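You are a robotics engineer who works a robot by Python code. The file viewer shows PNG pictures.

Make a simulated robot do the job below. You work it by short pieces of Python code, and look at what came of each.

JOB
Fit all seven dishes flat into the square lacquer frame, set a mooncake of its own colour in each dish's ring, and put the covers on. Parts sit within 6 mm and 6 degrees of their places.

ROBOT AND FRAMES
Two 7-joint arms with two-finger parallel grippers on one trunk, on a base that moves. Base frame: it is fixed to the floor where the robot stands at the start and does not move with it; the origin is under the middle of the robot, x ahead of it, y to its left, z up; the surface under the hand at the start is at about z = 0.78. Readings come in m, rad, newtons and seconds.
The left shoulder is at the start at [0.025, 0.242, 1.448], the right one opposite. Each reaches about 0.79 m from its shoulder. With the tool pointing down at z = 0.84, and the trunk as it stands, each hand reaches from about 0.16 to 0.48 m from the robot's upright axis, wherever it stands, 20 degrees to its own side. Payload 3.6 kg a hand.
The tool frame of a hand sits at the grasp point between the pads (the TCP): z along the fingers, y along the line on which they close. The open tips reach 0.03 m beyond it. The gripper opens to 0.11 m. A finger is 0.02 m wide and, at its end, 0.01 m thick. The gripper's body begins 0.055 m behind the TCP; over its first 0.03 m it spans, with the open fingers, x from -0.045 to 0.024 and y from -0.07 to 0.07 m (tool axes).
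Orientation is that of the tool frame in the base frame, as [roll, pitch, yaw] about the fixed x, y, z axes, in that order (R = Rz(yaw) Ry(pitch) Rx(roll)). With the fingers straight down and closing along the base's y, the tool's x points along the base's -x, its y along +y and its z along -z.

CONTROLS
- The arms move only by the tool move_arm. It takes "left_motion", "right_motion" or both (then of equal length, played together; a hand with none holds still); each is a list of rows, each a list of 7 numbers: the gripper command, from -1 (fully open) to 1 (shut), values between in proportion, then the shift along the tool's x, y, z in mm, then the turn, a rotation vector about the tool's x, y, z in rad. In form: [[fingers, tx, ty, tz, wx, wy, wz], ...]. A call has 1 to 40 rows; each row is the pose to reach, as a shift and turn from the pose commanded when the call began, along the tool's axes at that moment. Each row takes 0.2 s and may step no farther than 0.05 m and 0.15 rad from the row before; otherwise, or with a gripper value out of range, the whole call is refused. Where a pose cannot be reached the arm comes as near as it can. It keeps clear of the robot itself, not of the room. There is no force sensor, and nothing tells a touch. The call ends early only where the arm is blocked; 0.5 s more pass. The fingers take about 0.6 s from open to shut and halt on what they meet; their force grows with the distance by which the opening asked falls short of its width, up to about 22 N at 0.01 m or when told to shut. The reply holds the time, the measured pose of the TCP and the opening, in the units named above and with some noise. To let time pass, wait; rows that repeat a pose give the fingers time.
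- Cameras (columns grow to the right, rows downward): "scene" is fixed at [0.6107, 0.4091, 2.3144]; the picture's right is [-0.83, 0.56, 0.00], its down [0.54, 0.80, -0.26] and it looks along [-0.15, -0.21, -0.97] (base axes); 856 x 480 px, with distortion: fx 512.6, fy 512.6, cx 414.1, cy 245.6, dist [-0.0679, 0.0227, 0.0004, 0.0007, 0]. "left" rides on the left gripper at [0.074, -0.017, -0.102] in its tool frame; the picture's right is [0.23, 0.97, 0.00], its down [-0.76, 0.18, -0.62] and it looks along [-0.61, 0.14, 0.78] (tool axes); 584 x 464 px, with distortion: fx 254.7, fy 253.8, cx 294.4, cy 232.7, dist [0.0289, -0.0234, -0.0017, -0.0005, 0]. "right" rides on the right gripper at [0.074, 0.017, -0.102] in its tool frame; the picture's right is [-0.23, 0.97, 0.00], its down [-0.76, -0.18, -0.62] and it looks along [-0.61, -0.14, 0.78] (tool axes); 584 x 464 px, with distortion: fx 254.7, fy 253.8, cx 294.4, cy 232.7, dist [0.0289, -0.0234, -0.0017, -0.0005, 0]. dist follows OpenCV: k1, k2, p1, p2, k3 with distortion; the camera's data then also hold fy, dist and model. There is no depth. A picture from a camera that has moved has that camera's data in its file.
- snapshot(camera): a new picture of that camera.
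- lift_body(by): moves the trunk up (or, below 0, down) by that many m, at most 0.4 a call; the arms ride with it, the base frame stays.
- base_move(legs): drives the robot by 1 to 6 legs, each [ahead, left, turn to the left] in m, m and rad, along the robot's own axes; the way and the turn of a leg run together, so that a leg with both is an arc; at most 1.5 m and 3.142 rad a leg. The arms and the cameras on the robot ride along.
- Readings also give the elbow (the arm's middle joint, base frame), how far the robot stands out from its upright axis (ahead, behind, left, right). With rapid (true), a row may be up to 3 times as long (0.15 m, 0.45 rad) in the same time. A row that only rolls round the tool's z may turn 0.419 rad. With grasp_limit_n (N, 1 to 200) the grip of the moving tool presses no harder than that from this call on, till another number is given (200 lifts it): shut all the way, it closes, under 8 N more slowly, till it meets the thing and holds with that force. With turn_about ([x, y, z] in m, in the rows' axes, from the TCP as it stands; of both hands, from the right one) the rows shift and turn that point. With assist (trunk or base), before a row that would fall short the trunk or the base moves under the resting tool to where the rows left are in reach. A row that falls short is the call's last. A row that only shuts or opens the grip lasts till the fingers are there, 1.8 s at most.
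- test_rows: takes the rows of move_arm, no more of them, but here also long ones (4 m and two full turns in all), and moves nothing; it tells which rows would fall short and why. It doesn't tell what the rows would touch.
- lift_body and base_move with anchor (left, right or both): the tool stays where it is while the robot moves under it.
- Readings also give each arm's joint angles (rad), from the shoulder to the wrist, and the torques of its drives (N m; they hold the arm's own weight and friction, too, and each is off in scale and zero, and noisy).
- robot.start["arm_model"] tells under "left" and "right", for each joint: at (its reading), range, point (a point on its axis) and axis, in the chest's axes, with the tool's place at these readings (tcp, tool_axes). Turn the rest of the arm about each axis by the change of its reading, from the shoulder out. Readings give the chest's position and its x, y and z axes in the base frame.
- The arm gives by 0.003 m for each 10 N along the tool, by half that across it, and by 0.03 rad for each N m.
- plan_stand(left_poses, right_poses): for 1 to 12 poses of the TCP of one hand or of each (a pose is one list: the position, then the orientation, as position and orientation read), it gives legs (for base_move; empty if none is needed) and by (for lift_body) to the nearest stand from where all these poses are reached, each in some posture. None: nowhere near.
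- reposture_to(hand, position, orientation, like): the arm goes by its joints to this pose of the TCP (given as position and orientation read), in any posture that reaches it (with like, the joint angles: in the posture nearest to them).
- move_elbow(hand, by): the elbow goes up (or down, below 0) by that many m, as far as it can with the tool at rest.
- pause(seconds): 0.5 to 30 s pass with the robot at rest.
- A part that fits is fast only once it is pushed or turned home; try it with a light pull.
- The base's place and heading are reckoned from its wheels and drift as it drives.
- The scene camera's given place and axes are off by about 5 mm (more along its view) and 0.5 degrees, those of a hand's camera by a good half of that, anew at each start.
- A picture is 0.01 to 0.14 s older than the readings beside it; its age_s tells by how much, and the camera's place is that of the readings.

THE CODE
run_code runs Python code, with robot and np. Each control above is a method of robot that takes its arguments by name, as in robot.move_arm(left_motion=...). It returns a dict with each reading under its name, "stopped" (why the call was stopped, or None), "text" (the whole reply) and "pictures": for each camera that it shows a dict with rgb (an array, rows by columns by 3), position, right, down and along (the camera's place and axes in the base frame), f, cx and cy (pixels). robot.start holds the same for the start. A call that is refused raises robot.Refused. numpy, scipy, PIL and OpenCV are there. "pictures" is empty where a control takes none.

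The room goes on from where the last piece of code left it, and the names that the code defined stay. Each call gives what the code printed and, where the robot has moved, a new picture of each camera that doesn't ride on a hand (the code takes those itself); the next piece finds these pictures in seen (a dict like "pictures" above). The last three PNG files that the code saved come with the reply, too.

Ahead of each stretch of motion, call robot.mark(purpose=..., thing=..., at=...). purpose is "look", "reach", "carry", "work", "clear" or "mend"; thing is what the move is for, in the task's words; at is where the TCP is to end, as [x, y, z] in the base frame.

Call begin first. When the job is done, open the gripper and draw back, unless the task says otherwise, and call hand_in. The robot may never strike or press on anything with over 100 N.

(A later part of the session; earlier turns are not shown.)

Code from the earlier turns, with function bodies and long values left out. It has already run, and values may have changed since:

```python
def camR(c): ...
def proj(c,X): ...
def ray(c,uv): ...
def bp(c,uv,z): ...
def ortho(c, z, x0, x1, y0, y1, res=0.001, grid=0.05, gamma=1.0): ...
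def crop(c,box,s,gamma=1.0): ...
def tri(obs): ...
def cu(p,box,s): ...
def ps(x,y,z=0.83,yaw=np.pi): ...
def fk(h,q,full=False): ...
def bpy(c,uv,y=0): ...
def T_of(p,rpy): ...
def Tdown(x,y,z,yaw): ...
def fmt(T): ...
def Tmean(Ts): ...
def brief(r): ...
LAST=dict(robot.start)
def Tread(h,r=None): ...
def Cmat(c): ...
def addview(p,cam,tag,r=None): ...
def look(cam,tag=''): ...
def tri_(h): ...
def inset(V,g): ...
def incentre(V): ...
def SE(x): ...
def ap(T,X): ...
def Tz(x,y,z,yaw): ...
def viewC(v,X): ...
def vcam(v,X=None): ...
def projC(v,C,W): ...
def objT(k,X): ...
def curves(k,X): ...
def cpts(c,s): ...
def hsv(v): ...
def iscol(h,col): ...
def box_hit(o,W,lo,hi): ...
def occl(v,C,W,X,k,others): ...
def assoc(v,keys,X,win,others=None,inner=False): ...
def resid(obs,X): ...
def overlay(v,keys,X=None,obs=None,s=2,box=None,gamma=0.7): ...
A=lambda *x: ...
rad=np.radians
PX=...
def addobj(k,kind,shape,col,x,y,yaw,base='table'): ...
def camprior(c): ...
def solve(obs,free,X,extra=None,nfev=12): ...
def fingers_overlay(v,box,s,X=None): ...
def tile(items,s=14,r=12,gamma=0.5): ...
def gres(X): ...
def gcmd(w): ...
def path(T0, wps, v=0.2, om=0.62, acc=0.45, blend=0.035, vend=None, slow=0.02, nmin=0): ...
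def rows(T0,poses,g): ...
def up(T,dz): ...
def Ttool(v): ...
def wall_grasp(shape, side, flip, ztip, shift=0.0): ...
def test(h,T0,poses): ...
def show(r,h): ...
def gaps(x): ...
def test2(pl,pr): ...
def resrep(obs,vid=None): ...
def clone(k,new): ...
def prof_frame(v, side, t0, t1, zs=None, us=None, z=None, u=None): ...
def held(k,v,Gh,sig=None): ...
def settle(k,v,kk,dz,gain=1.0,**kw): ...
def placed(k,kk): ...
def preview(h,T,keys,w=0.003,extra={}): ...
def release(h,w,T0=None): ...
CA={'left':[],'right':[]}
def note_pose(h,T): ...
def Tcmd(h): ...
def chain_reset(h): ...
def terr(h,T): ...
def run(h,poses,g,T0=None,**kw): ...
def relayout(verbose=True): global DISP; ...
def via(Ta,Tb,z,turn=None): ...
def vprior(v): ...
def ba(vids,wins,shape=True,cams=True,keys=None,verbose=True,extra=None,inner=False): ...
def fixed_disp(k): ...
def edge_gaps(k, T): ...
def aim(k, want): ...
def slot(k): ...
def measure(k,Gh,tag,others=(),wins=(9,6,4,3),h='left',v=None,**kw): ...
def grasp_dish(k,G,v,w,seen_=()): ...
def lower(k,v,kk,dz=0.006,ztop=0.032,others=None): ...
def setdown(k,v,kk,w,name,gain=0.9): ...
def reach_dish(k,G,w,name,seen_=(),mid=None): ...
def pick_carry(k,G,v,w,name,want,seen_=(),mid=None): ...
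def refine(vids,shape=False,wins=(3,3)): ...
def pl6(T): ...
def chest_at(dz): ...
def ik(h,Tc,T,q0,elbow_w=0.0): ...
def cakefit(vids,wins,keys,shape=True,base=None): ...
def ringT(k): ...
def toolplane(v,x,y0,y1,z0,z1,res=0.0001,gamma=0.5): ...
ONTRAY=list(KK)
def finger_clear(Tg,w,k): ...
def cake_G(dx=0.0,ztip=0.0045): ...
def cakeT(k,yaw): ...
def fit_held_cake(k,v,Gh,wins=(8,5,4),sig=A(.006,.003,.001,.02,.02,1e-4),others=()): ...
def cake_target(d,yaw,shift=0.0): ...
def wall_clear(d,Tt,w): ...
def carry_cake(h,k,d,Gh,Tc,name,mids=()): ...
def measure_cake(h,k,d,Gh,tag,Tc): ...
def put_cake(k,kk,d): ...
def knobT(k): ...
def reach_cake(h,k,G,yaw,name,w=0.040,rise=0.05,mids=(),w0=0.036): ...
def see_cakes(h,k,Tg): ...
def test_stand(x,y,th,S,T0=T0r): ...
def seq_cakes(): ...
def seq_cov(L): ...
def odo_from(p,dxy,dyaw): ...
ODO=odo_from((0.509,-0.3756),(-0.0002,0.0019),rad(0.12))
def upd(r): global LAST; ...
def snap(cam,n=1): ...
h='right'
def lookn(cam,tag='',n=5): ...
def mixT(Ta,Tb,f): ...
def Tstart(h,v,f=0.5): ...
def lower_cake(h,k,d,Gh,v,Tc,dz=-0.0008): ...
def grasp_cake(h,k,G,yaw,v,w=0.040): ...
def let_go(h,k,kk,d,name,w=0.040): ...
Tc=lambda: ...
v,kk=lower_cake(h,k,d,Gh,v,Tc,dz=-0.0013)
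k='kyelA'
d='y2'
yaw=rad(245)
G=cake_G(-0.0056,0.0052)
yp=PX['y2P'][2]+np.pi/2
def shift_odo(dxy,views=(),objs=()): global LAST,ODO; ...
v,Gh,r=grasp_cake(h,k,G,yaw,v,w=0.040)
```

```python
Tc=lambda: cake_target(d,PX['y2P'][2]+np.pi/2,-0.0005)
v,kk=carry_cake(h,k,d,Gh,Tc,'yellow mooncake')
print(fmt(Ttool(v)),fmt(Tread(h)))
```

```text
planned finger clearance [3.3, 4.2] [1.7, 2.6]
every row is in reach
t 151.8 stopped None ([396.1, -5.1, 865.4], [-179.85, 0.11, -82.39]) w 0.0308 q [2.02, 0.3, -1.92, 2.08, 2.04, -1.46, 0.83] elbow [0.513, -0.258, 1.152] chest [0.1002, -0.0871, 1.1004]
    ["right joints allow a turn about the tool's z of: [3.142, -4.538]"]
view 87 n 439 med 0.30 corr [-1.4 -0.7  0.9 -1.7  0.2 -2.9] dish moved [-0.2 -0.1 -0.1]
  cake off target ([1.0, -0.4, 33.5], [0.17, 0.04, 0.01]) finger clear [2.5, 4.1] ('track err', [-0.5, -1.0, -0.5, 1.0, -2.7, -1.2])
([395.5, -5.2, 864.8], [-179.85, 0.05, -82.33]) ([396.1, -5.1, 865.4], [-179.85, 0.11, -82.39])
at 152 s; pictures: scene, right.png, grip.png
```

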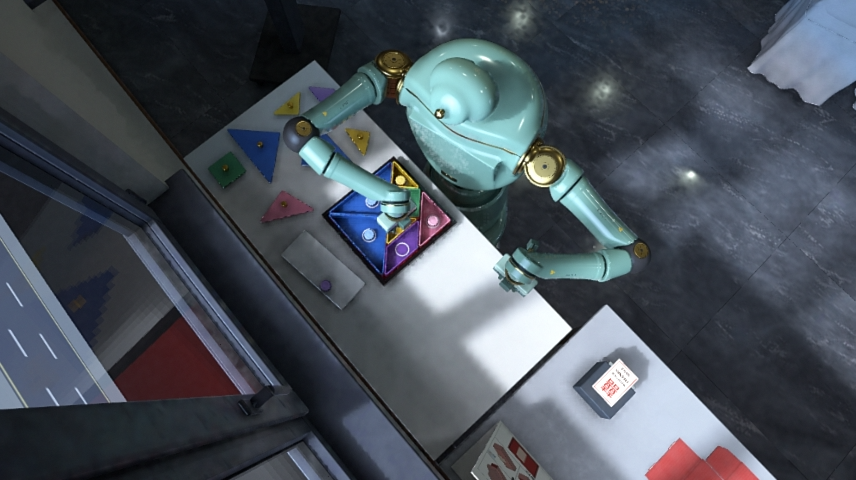

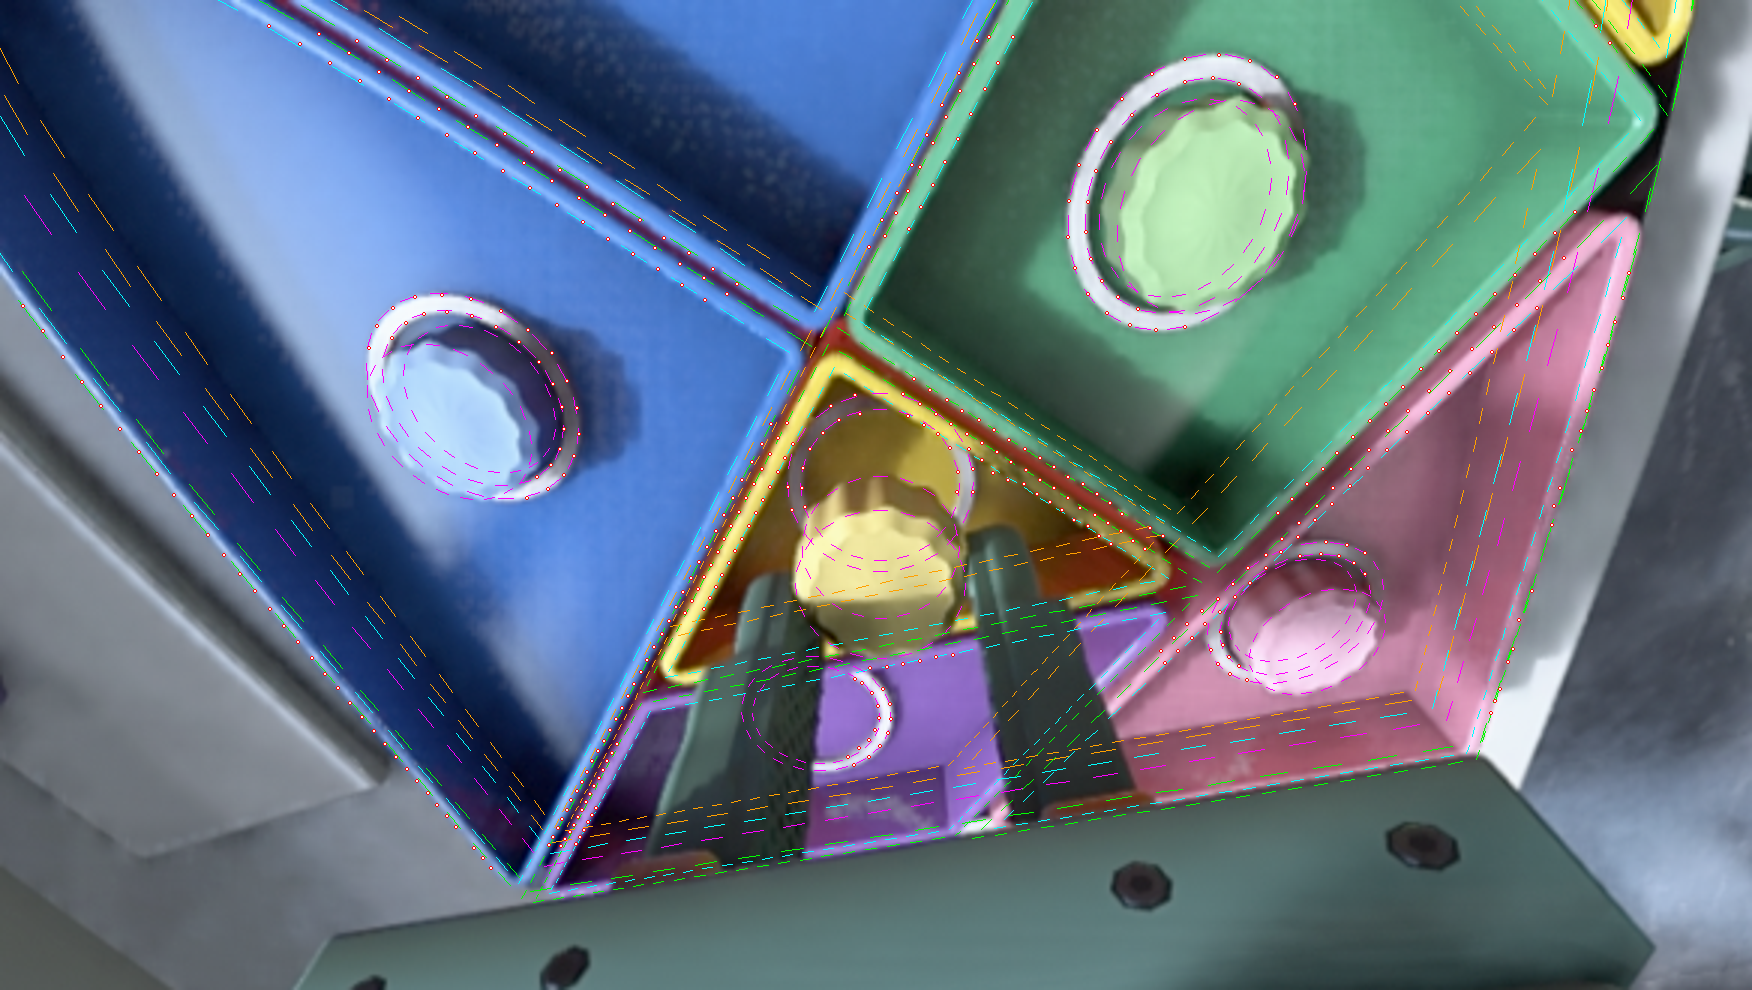

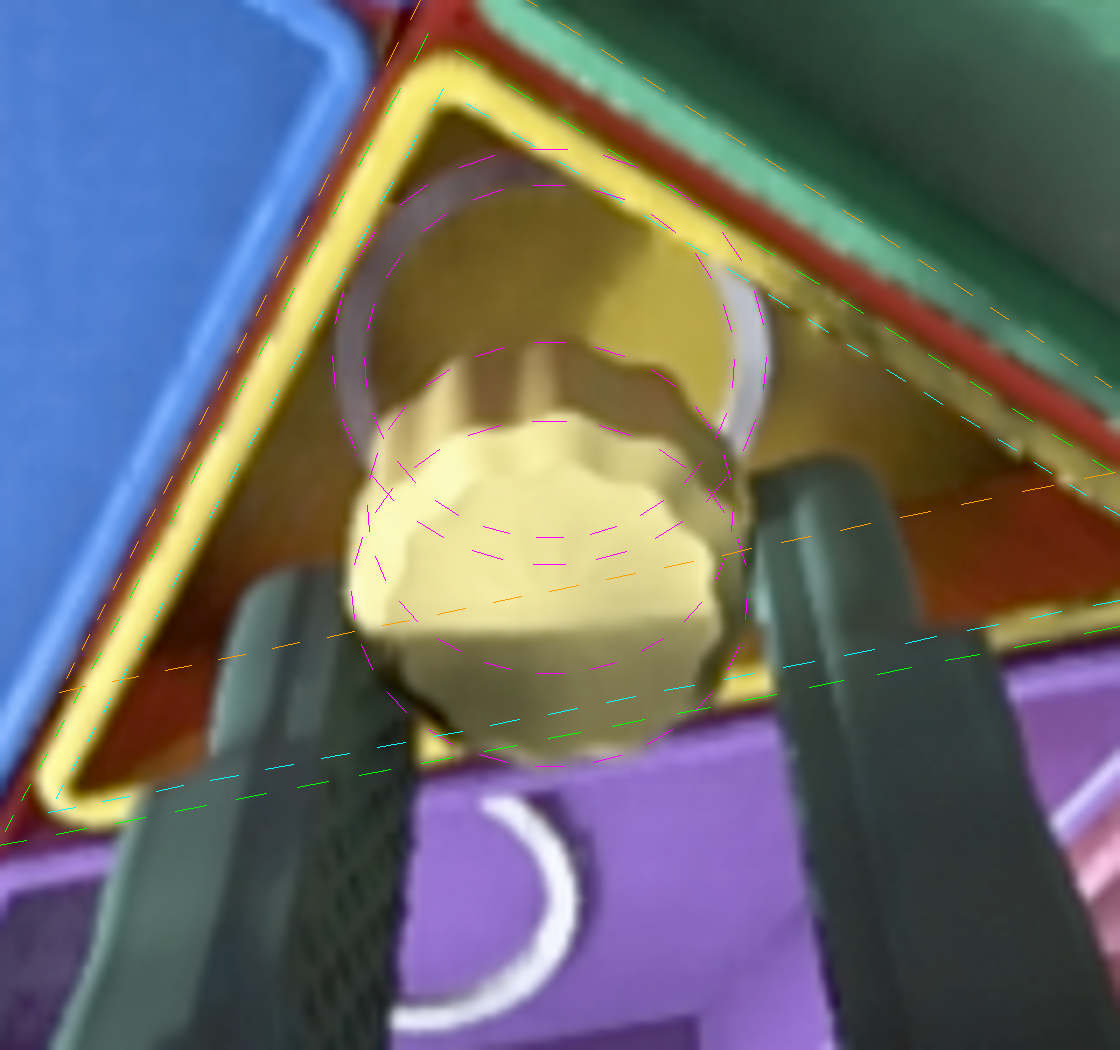

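```python
Tc=lambda: cake_target(d,PX['y2P'][2]+np.pi/2,-0.0008)
v,kk=lower_cake(h,k,d,Gh,v,Tc,dz=-0.0014)
print(fmt(Ttool(v)),fmt(Tread(h)),wall_clear(d,Ttool(v),0.036),wall_clear(d,Ttool(v),0.035))
```

```text
t 153.1 stopped None ([394.8, -3.5, 830.1], [-179.85, 0.0, -82.33]) w 0.0308 q [1.94, 0.28, -1.96, 2.05, 1.93, -1.42, 0.83] elbow [0.51, -0.252, 1.123] chest [0.1002, -0.087, 1.1004]
    ["right joints allow a turn about the tool's z of: [2.793, -4.014]"]
view 88 n 336 med 0.32 corr [ 0.2 -1.2  0.3 -1.4 -0.7 -0.6] dish moved [0.  0.  0.2]
  cake off target ([0.2, -0.1, -2.0], [0.14, -0.03, -0.25]) finger clear [3.6, 4.5] ('track err', [-0.3, -0.6, -0.8, 0.3, -3.6, -1.1])
([395.7, -4.1, 829.3], [-179.88, -0.01, -82.36]) ([394.8, -3.5, 830.1], [-179.85, 0.0, -82.33]) [1.7, 2.7] [2.1, 3.1]
at 153 s; pictures: scene, right.png, grip.png
```

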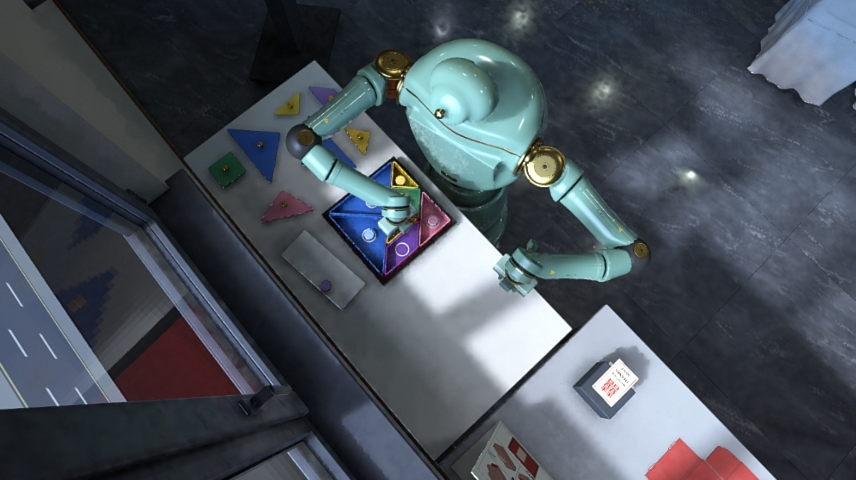

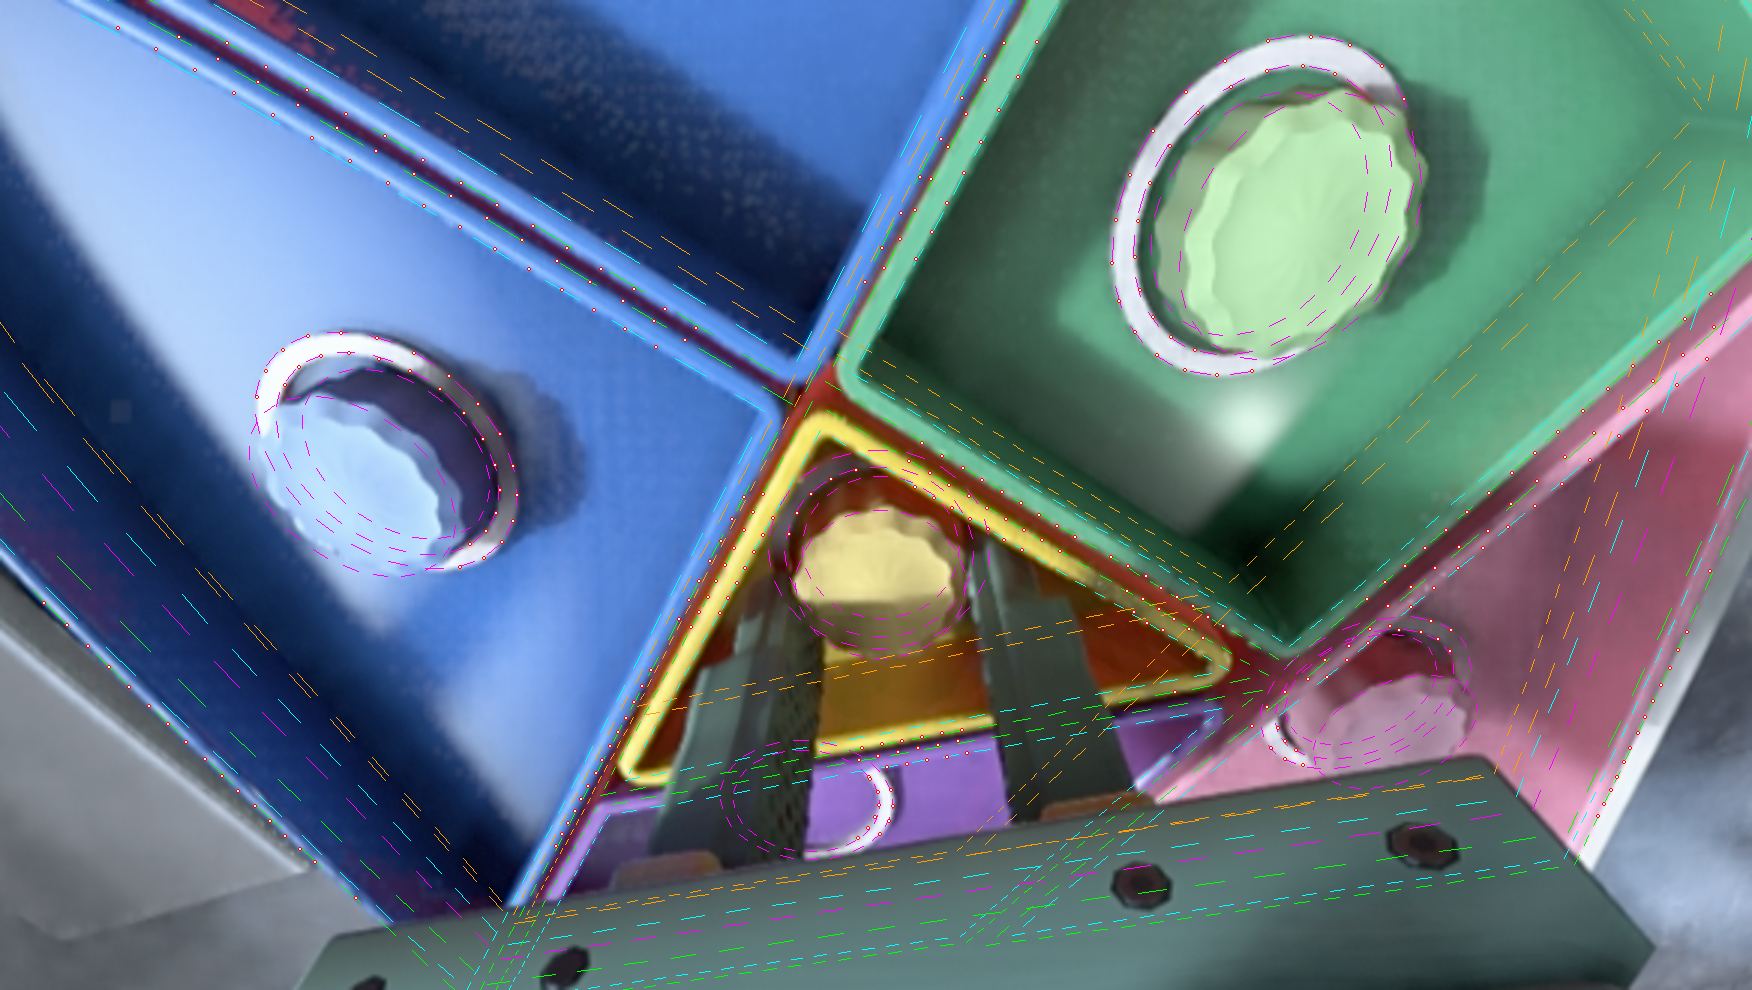

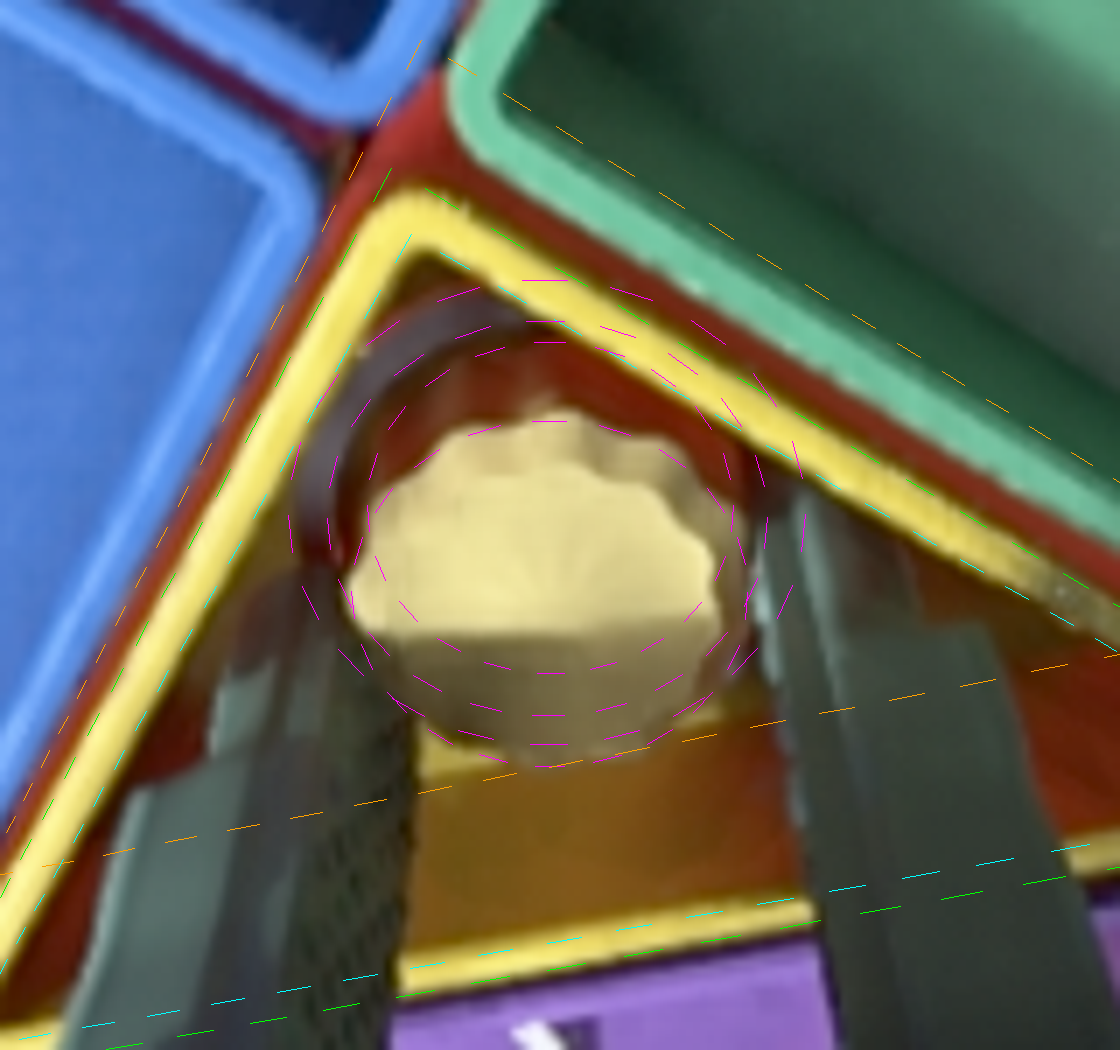

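```python
v=let_go(h,k,kk,d,'yellow mooncake',w=0.0358)
k='kpurple'; d='pu'; yaw=rad(240); G=cake_G(0,0.0052)
v=reach_cake(h,k,G,yaw,'purple mooncake',w=0.042,w0=0.0358,rise=0.055); print(LAST['stands out'])
```

```text
t 153.8 stopped None ([395.1, -3.7, 830.3], [-179.85, 0.0, -82.33]) w 0.036 q [1.94, 0.28, -1.96, 2.05, 1.93, -1.42, 0.83] elbow [0.51, -0.252, 1.123] chest [0.1001, -0.0871, 1.1004]
    ["right joints allow a turn about the tool's z of: [2.793, -4.014]"]
10 every row is in reach
t 156.4 stopped None ([678.0, 20.2, 850.2], [179.91, -0.06, -119.86]) w 0.0422 q [1.83, 0.15, -1.88, 0.81, 2.29, -1.63, 0.45] elbow [0.504, -0.209, 1.092] chest [0.1002, -0.0871, 1.1004]
    ["right joints allow a turn about the tool's z of: [2.793, -3.491]"]
90 ([677.4, 20.6, 850.2], [179.84, 0.0, -119.96]) ([675.9, 20.4, 823.8], [180.0, 0.0, -120.0]) {'kpurple': ([-0.7, -0.1], 27)}
[0.719, 0.296, 0.615, 0.336]
at 156 s; pictures: scene, rel.png, right.png
```

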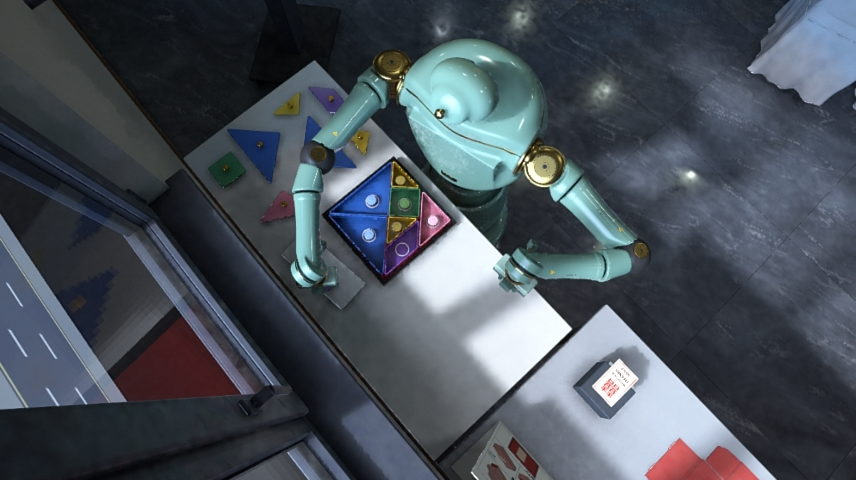

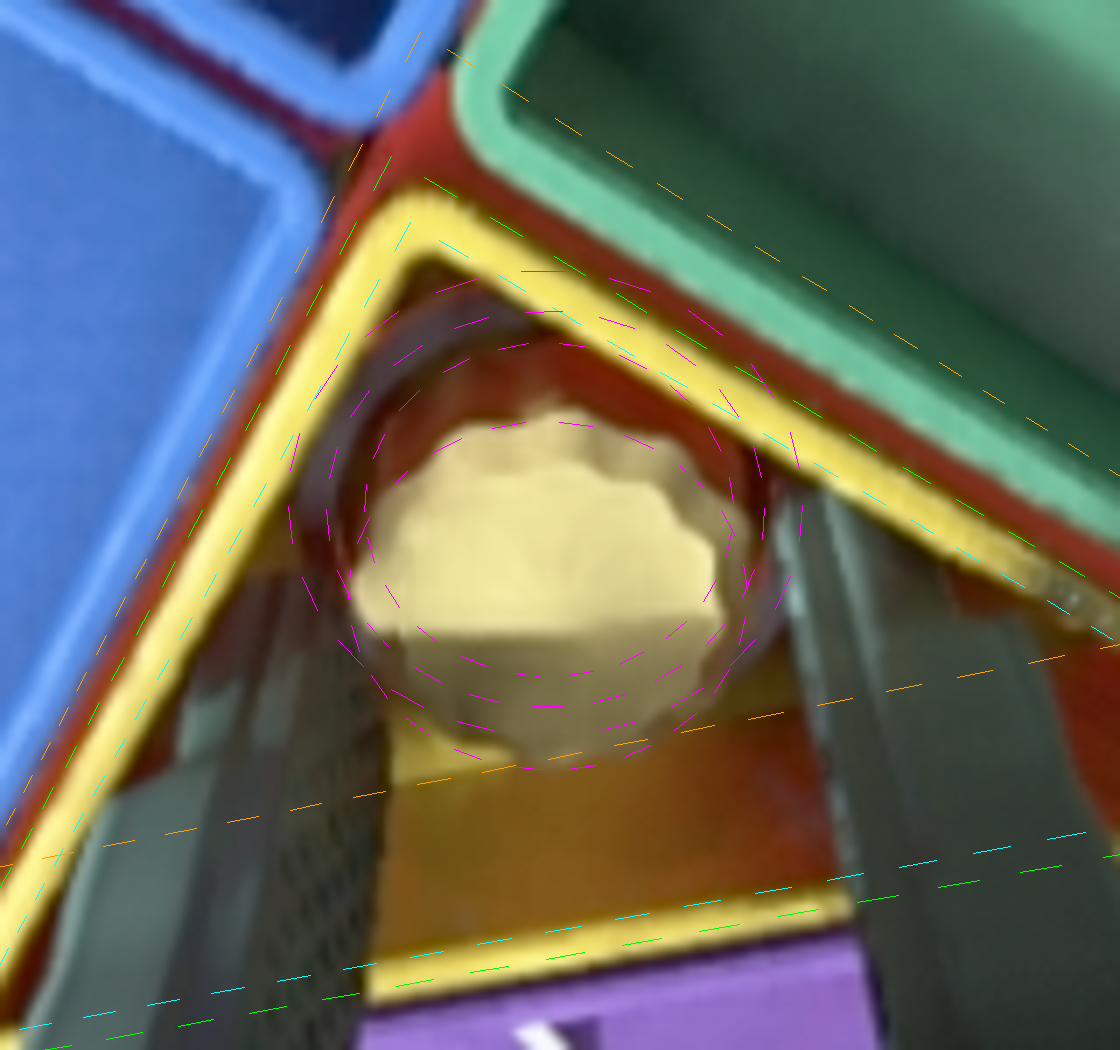

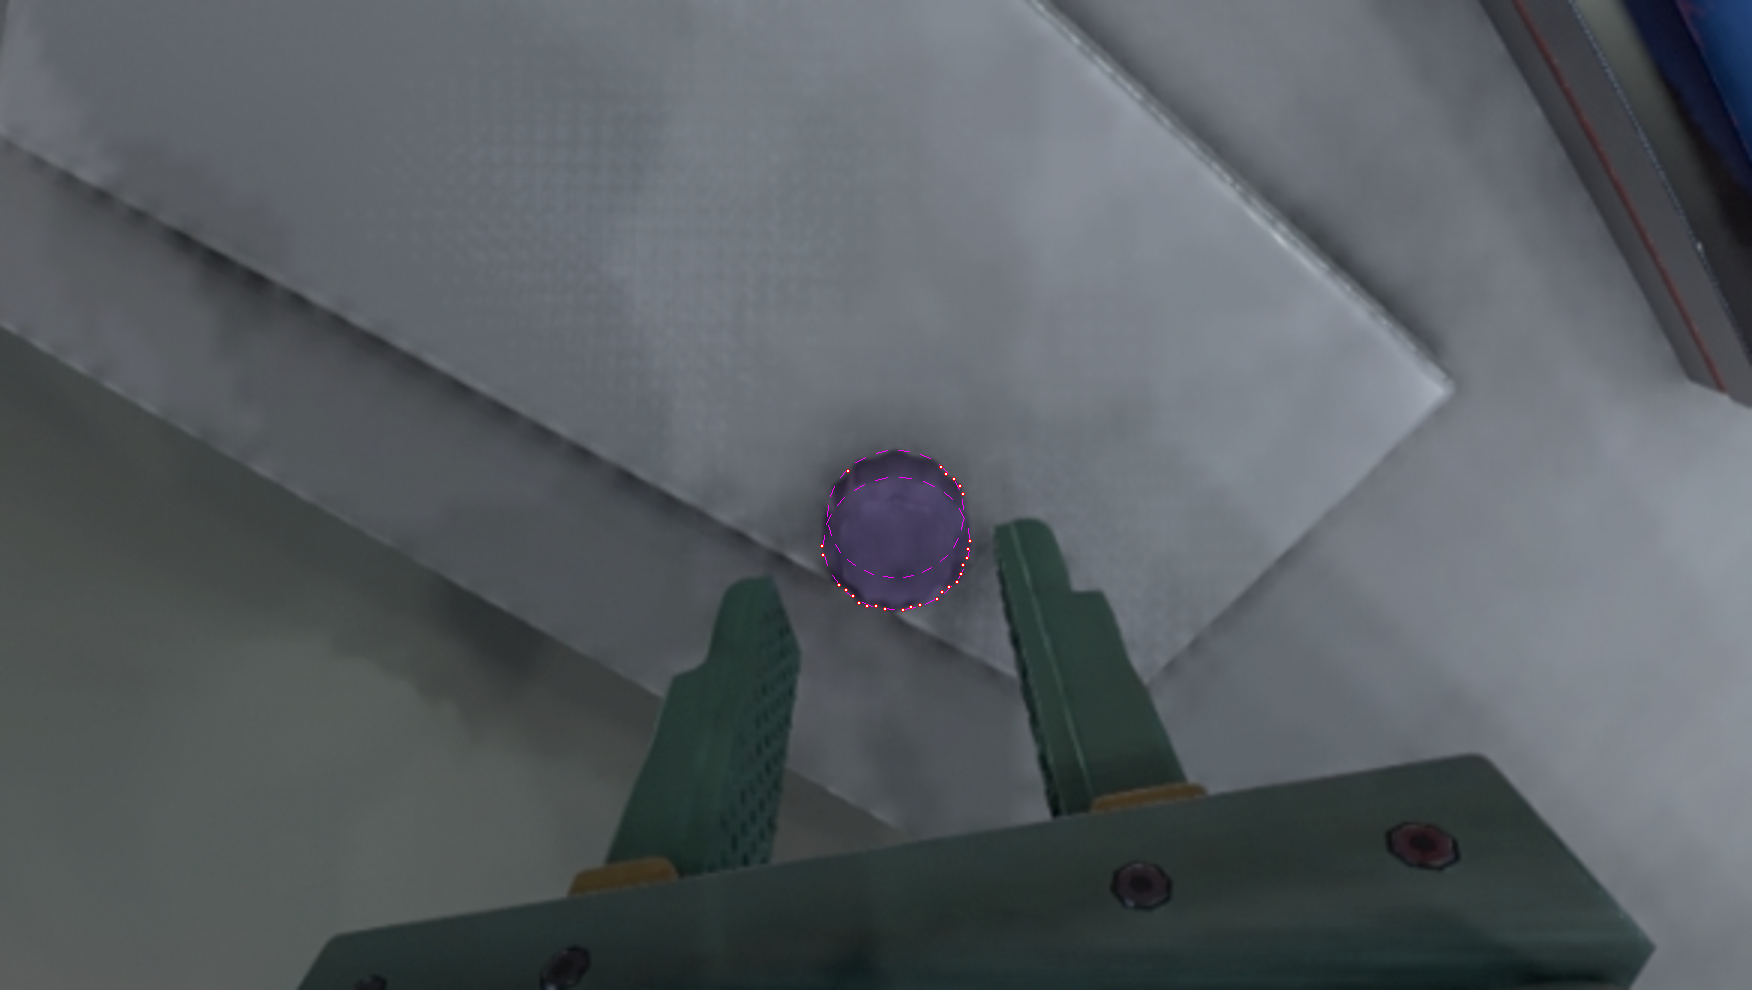

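```python
v,Gh,r=grasp_cake(h,k,G,yaw,v,w=0.042)
assert 0.029<r[h+'_width']<0.033 and np.abs(Gh[:2,3]).max()<0.004
Tc=lambda: cake_target(d,rad(265),0)
v,kk=carry_cake(h,k,d,Gh,Tc,'purple mooncake')
print(fmt(Ttool(v)),fmt(Tread(h)))
```

```text
t 159.3 stopped None ([674.7, 19.5, 822.9], [179.97, 0.17, -120.2]) w 0.0311 q [1.78, 0.15, -1.88, 0.82, 2.23, -1.57, 0.45] elbow [0.503, -0.211, 1.077] chest [0.1002, -0.087, 1.1004]
    ["right joints allow a turn about the tool's z of: [2.793, -3.491]"]
91 ([674.8, 19.1, 823.2], [179.84, 0.25, -120.26]) ([675.2, 20.3, 823.8], [180.0, 0.0, -120.0]) Gh ([1.1, -0.1, 34.5], [180.0, -0.0, 0.0]) n 10 ('track err', [0.3, -1.0, -0.4, 5.9, 1.6, -3.9])
planned finger clearance [15.3, 13.2] [14.8, 12.7]
every row is in reach
t 161.9 stopped None ([420.0, 55.6, 862.9], [179.97, -0.17, -95.22]) w 0.0311 q [2.02, 0.14, -1.92, 1.8, 2.13, -1.44, 0.9] elbow [0.5, -0.205, 1.15] chest [0.1011, -0.0869, 1.0974]
    ["right joints allow a turn about the tool's z of: [2.793, -4.538]"]
view 92 n 397 med 0.32 corr [ 0.2 -1.   1.6  0.9  0.1 -2.2] dish moved [-0.1 -0.2 -0.2]
  cake off target ([-0.1, -2.5, 32.5], [-0.05, -0.24, -0.12]) finger clear [14.6, 14.0] ('track err', [-2.4, 0.2, -1.4, -3.9, 1.2, -2.1])
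([420.0, 54.8, 862.3], [179.95, -0.24, -95.12]) ([420.0, 55.6, 862.9], [179.97, -0.17, -95.22])
at 162 s; pictures: scene, right.png, grip.png
```

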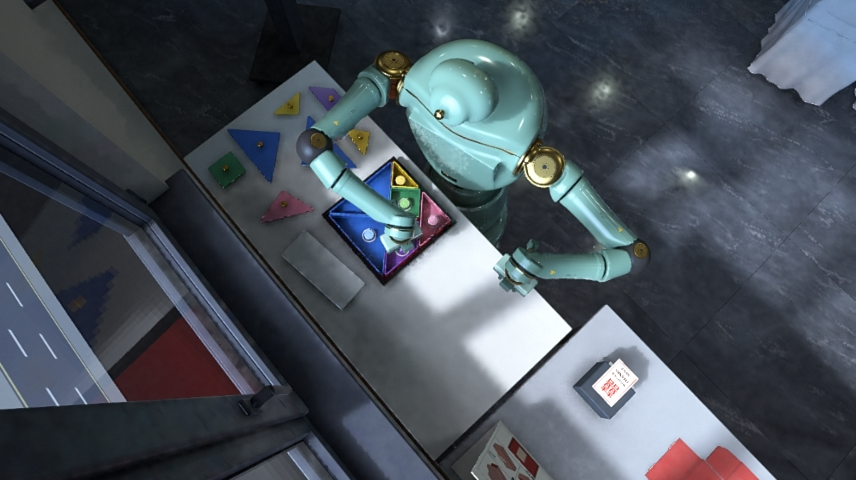

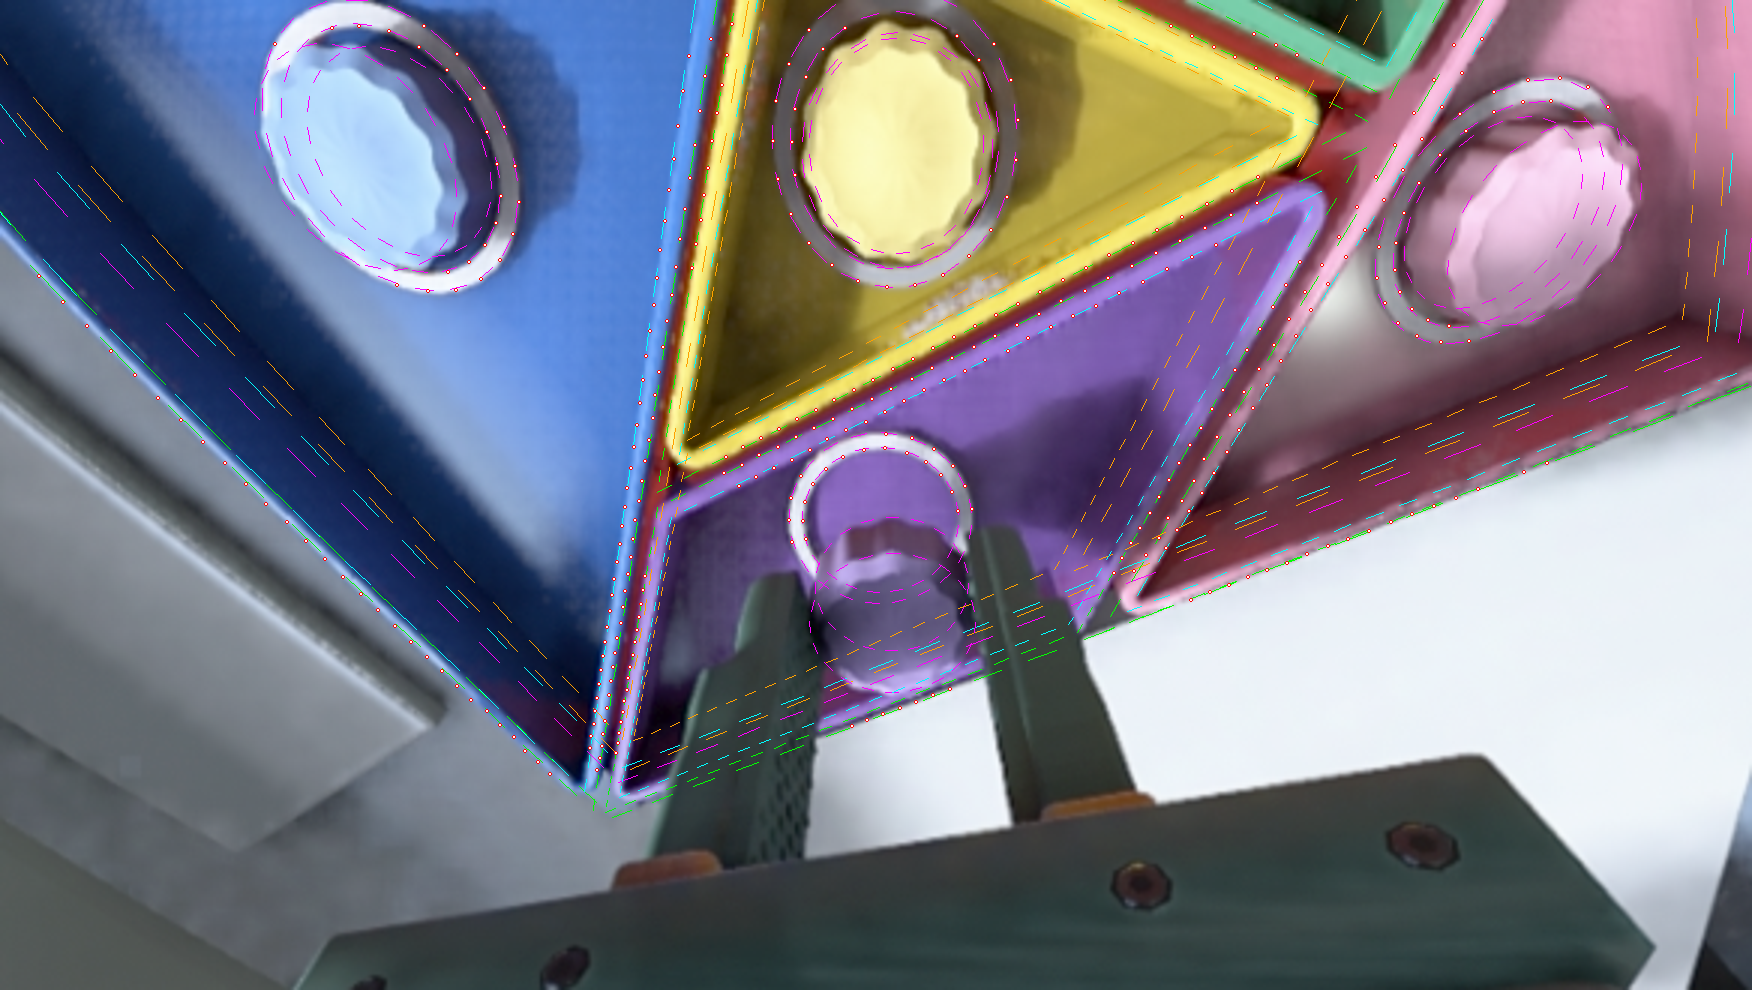

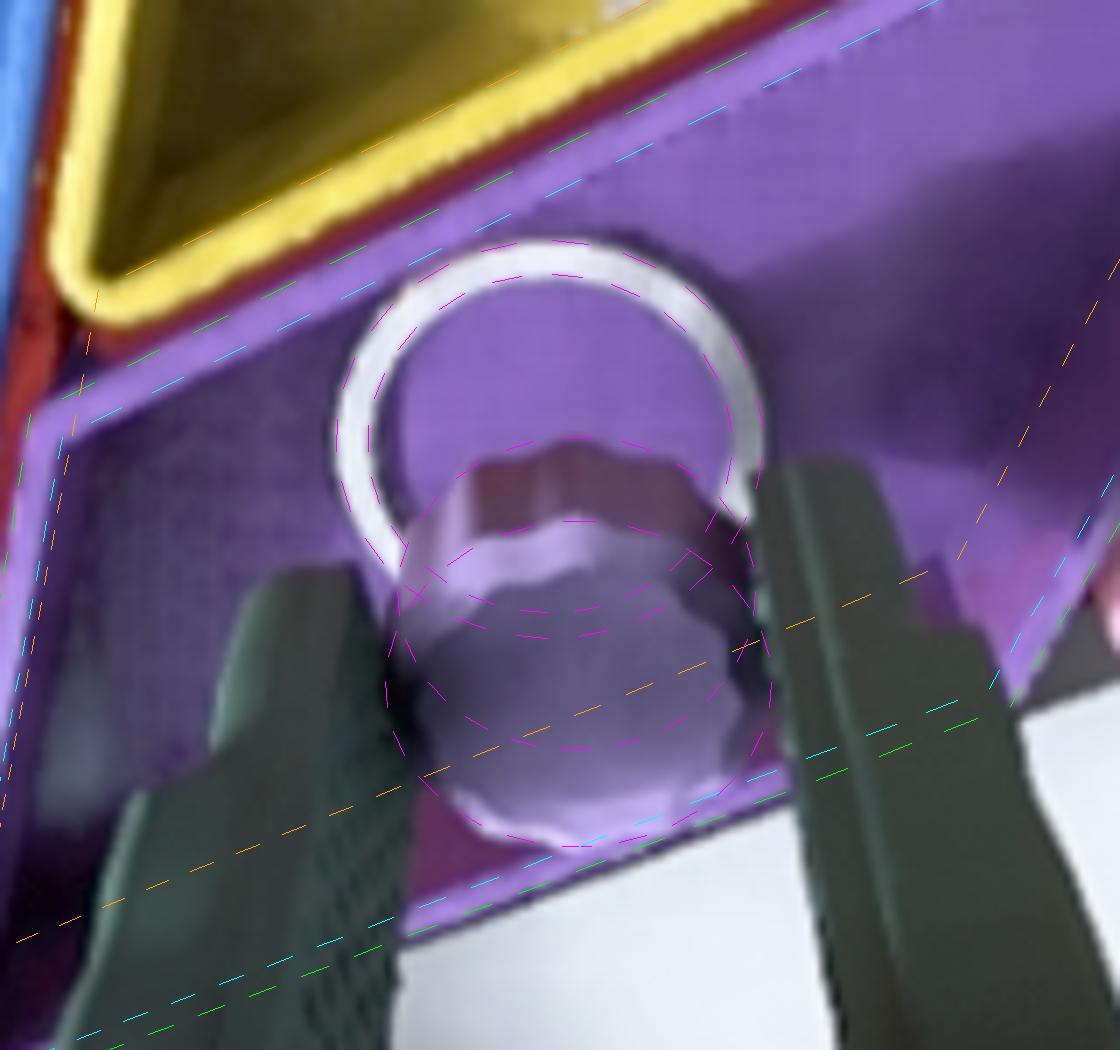

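```python
v,kk=lower_cake(h,k,d,Gh,v,Tc,dz=-0.0012)
print(fmt(Ttool(v)),fmt(Tread(h)))
```

```text
t 163.3 stopped None ([423.0, 52.7, 828.6], [179.91, 0.29, -95.16]) w 0.0311 q [1.95, 0.14, -1.96, 1.79, 2.03, -1.4, 0.9] elbow [0.502, -0.208, 1.129] chest [0.1009, -0.087, 1.0975]
    ["right joints allow a turn about the tool's z of: [2.793, -4.189]"]
view 93 n 346 med 0.36 corr [ 0.2 -0.8  0.8  2.9  3.  -0.8] dish moved [-0.1 -0.1 -0.2]
  cake off target ([1.4, 0.6, -1.1], [-0.16, 0.14, -0.15]) finger clear [16.9, 11.8] ('track err', [-0.7, -1.5, -0.6, 0.8, 3.2, -3.7])
([423.0, 52.7, 828.7], [179.83, 0.14, -95.15]) ([423.0, 52.7, 828.6], [179.91, 0.29, -95.16])
at 163 s; pictures: scene, right.png, grip.png
```

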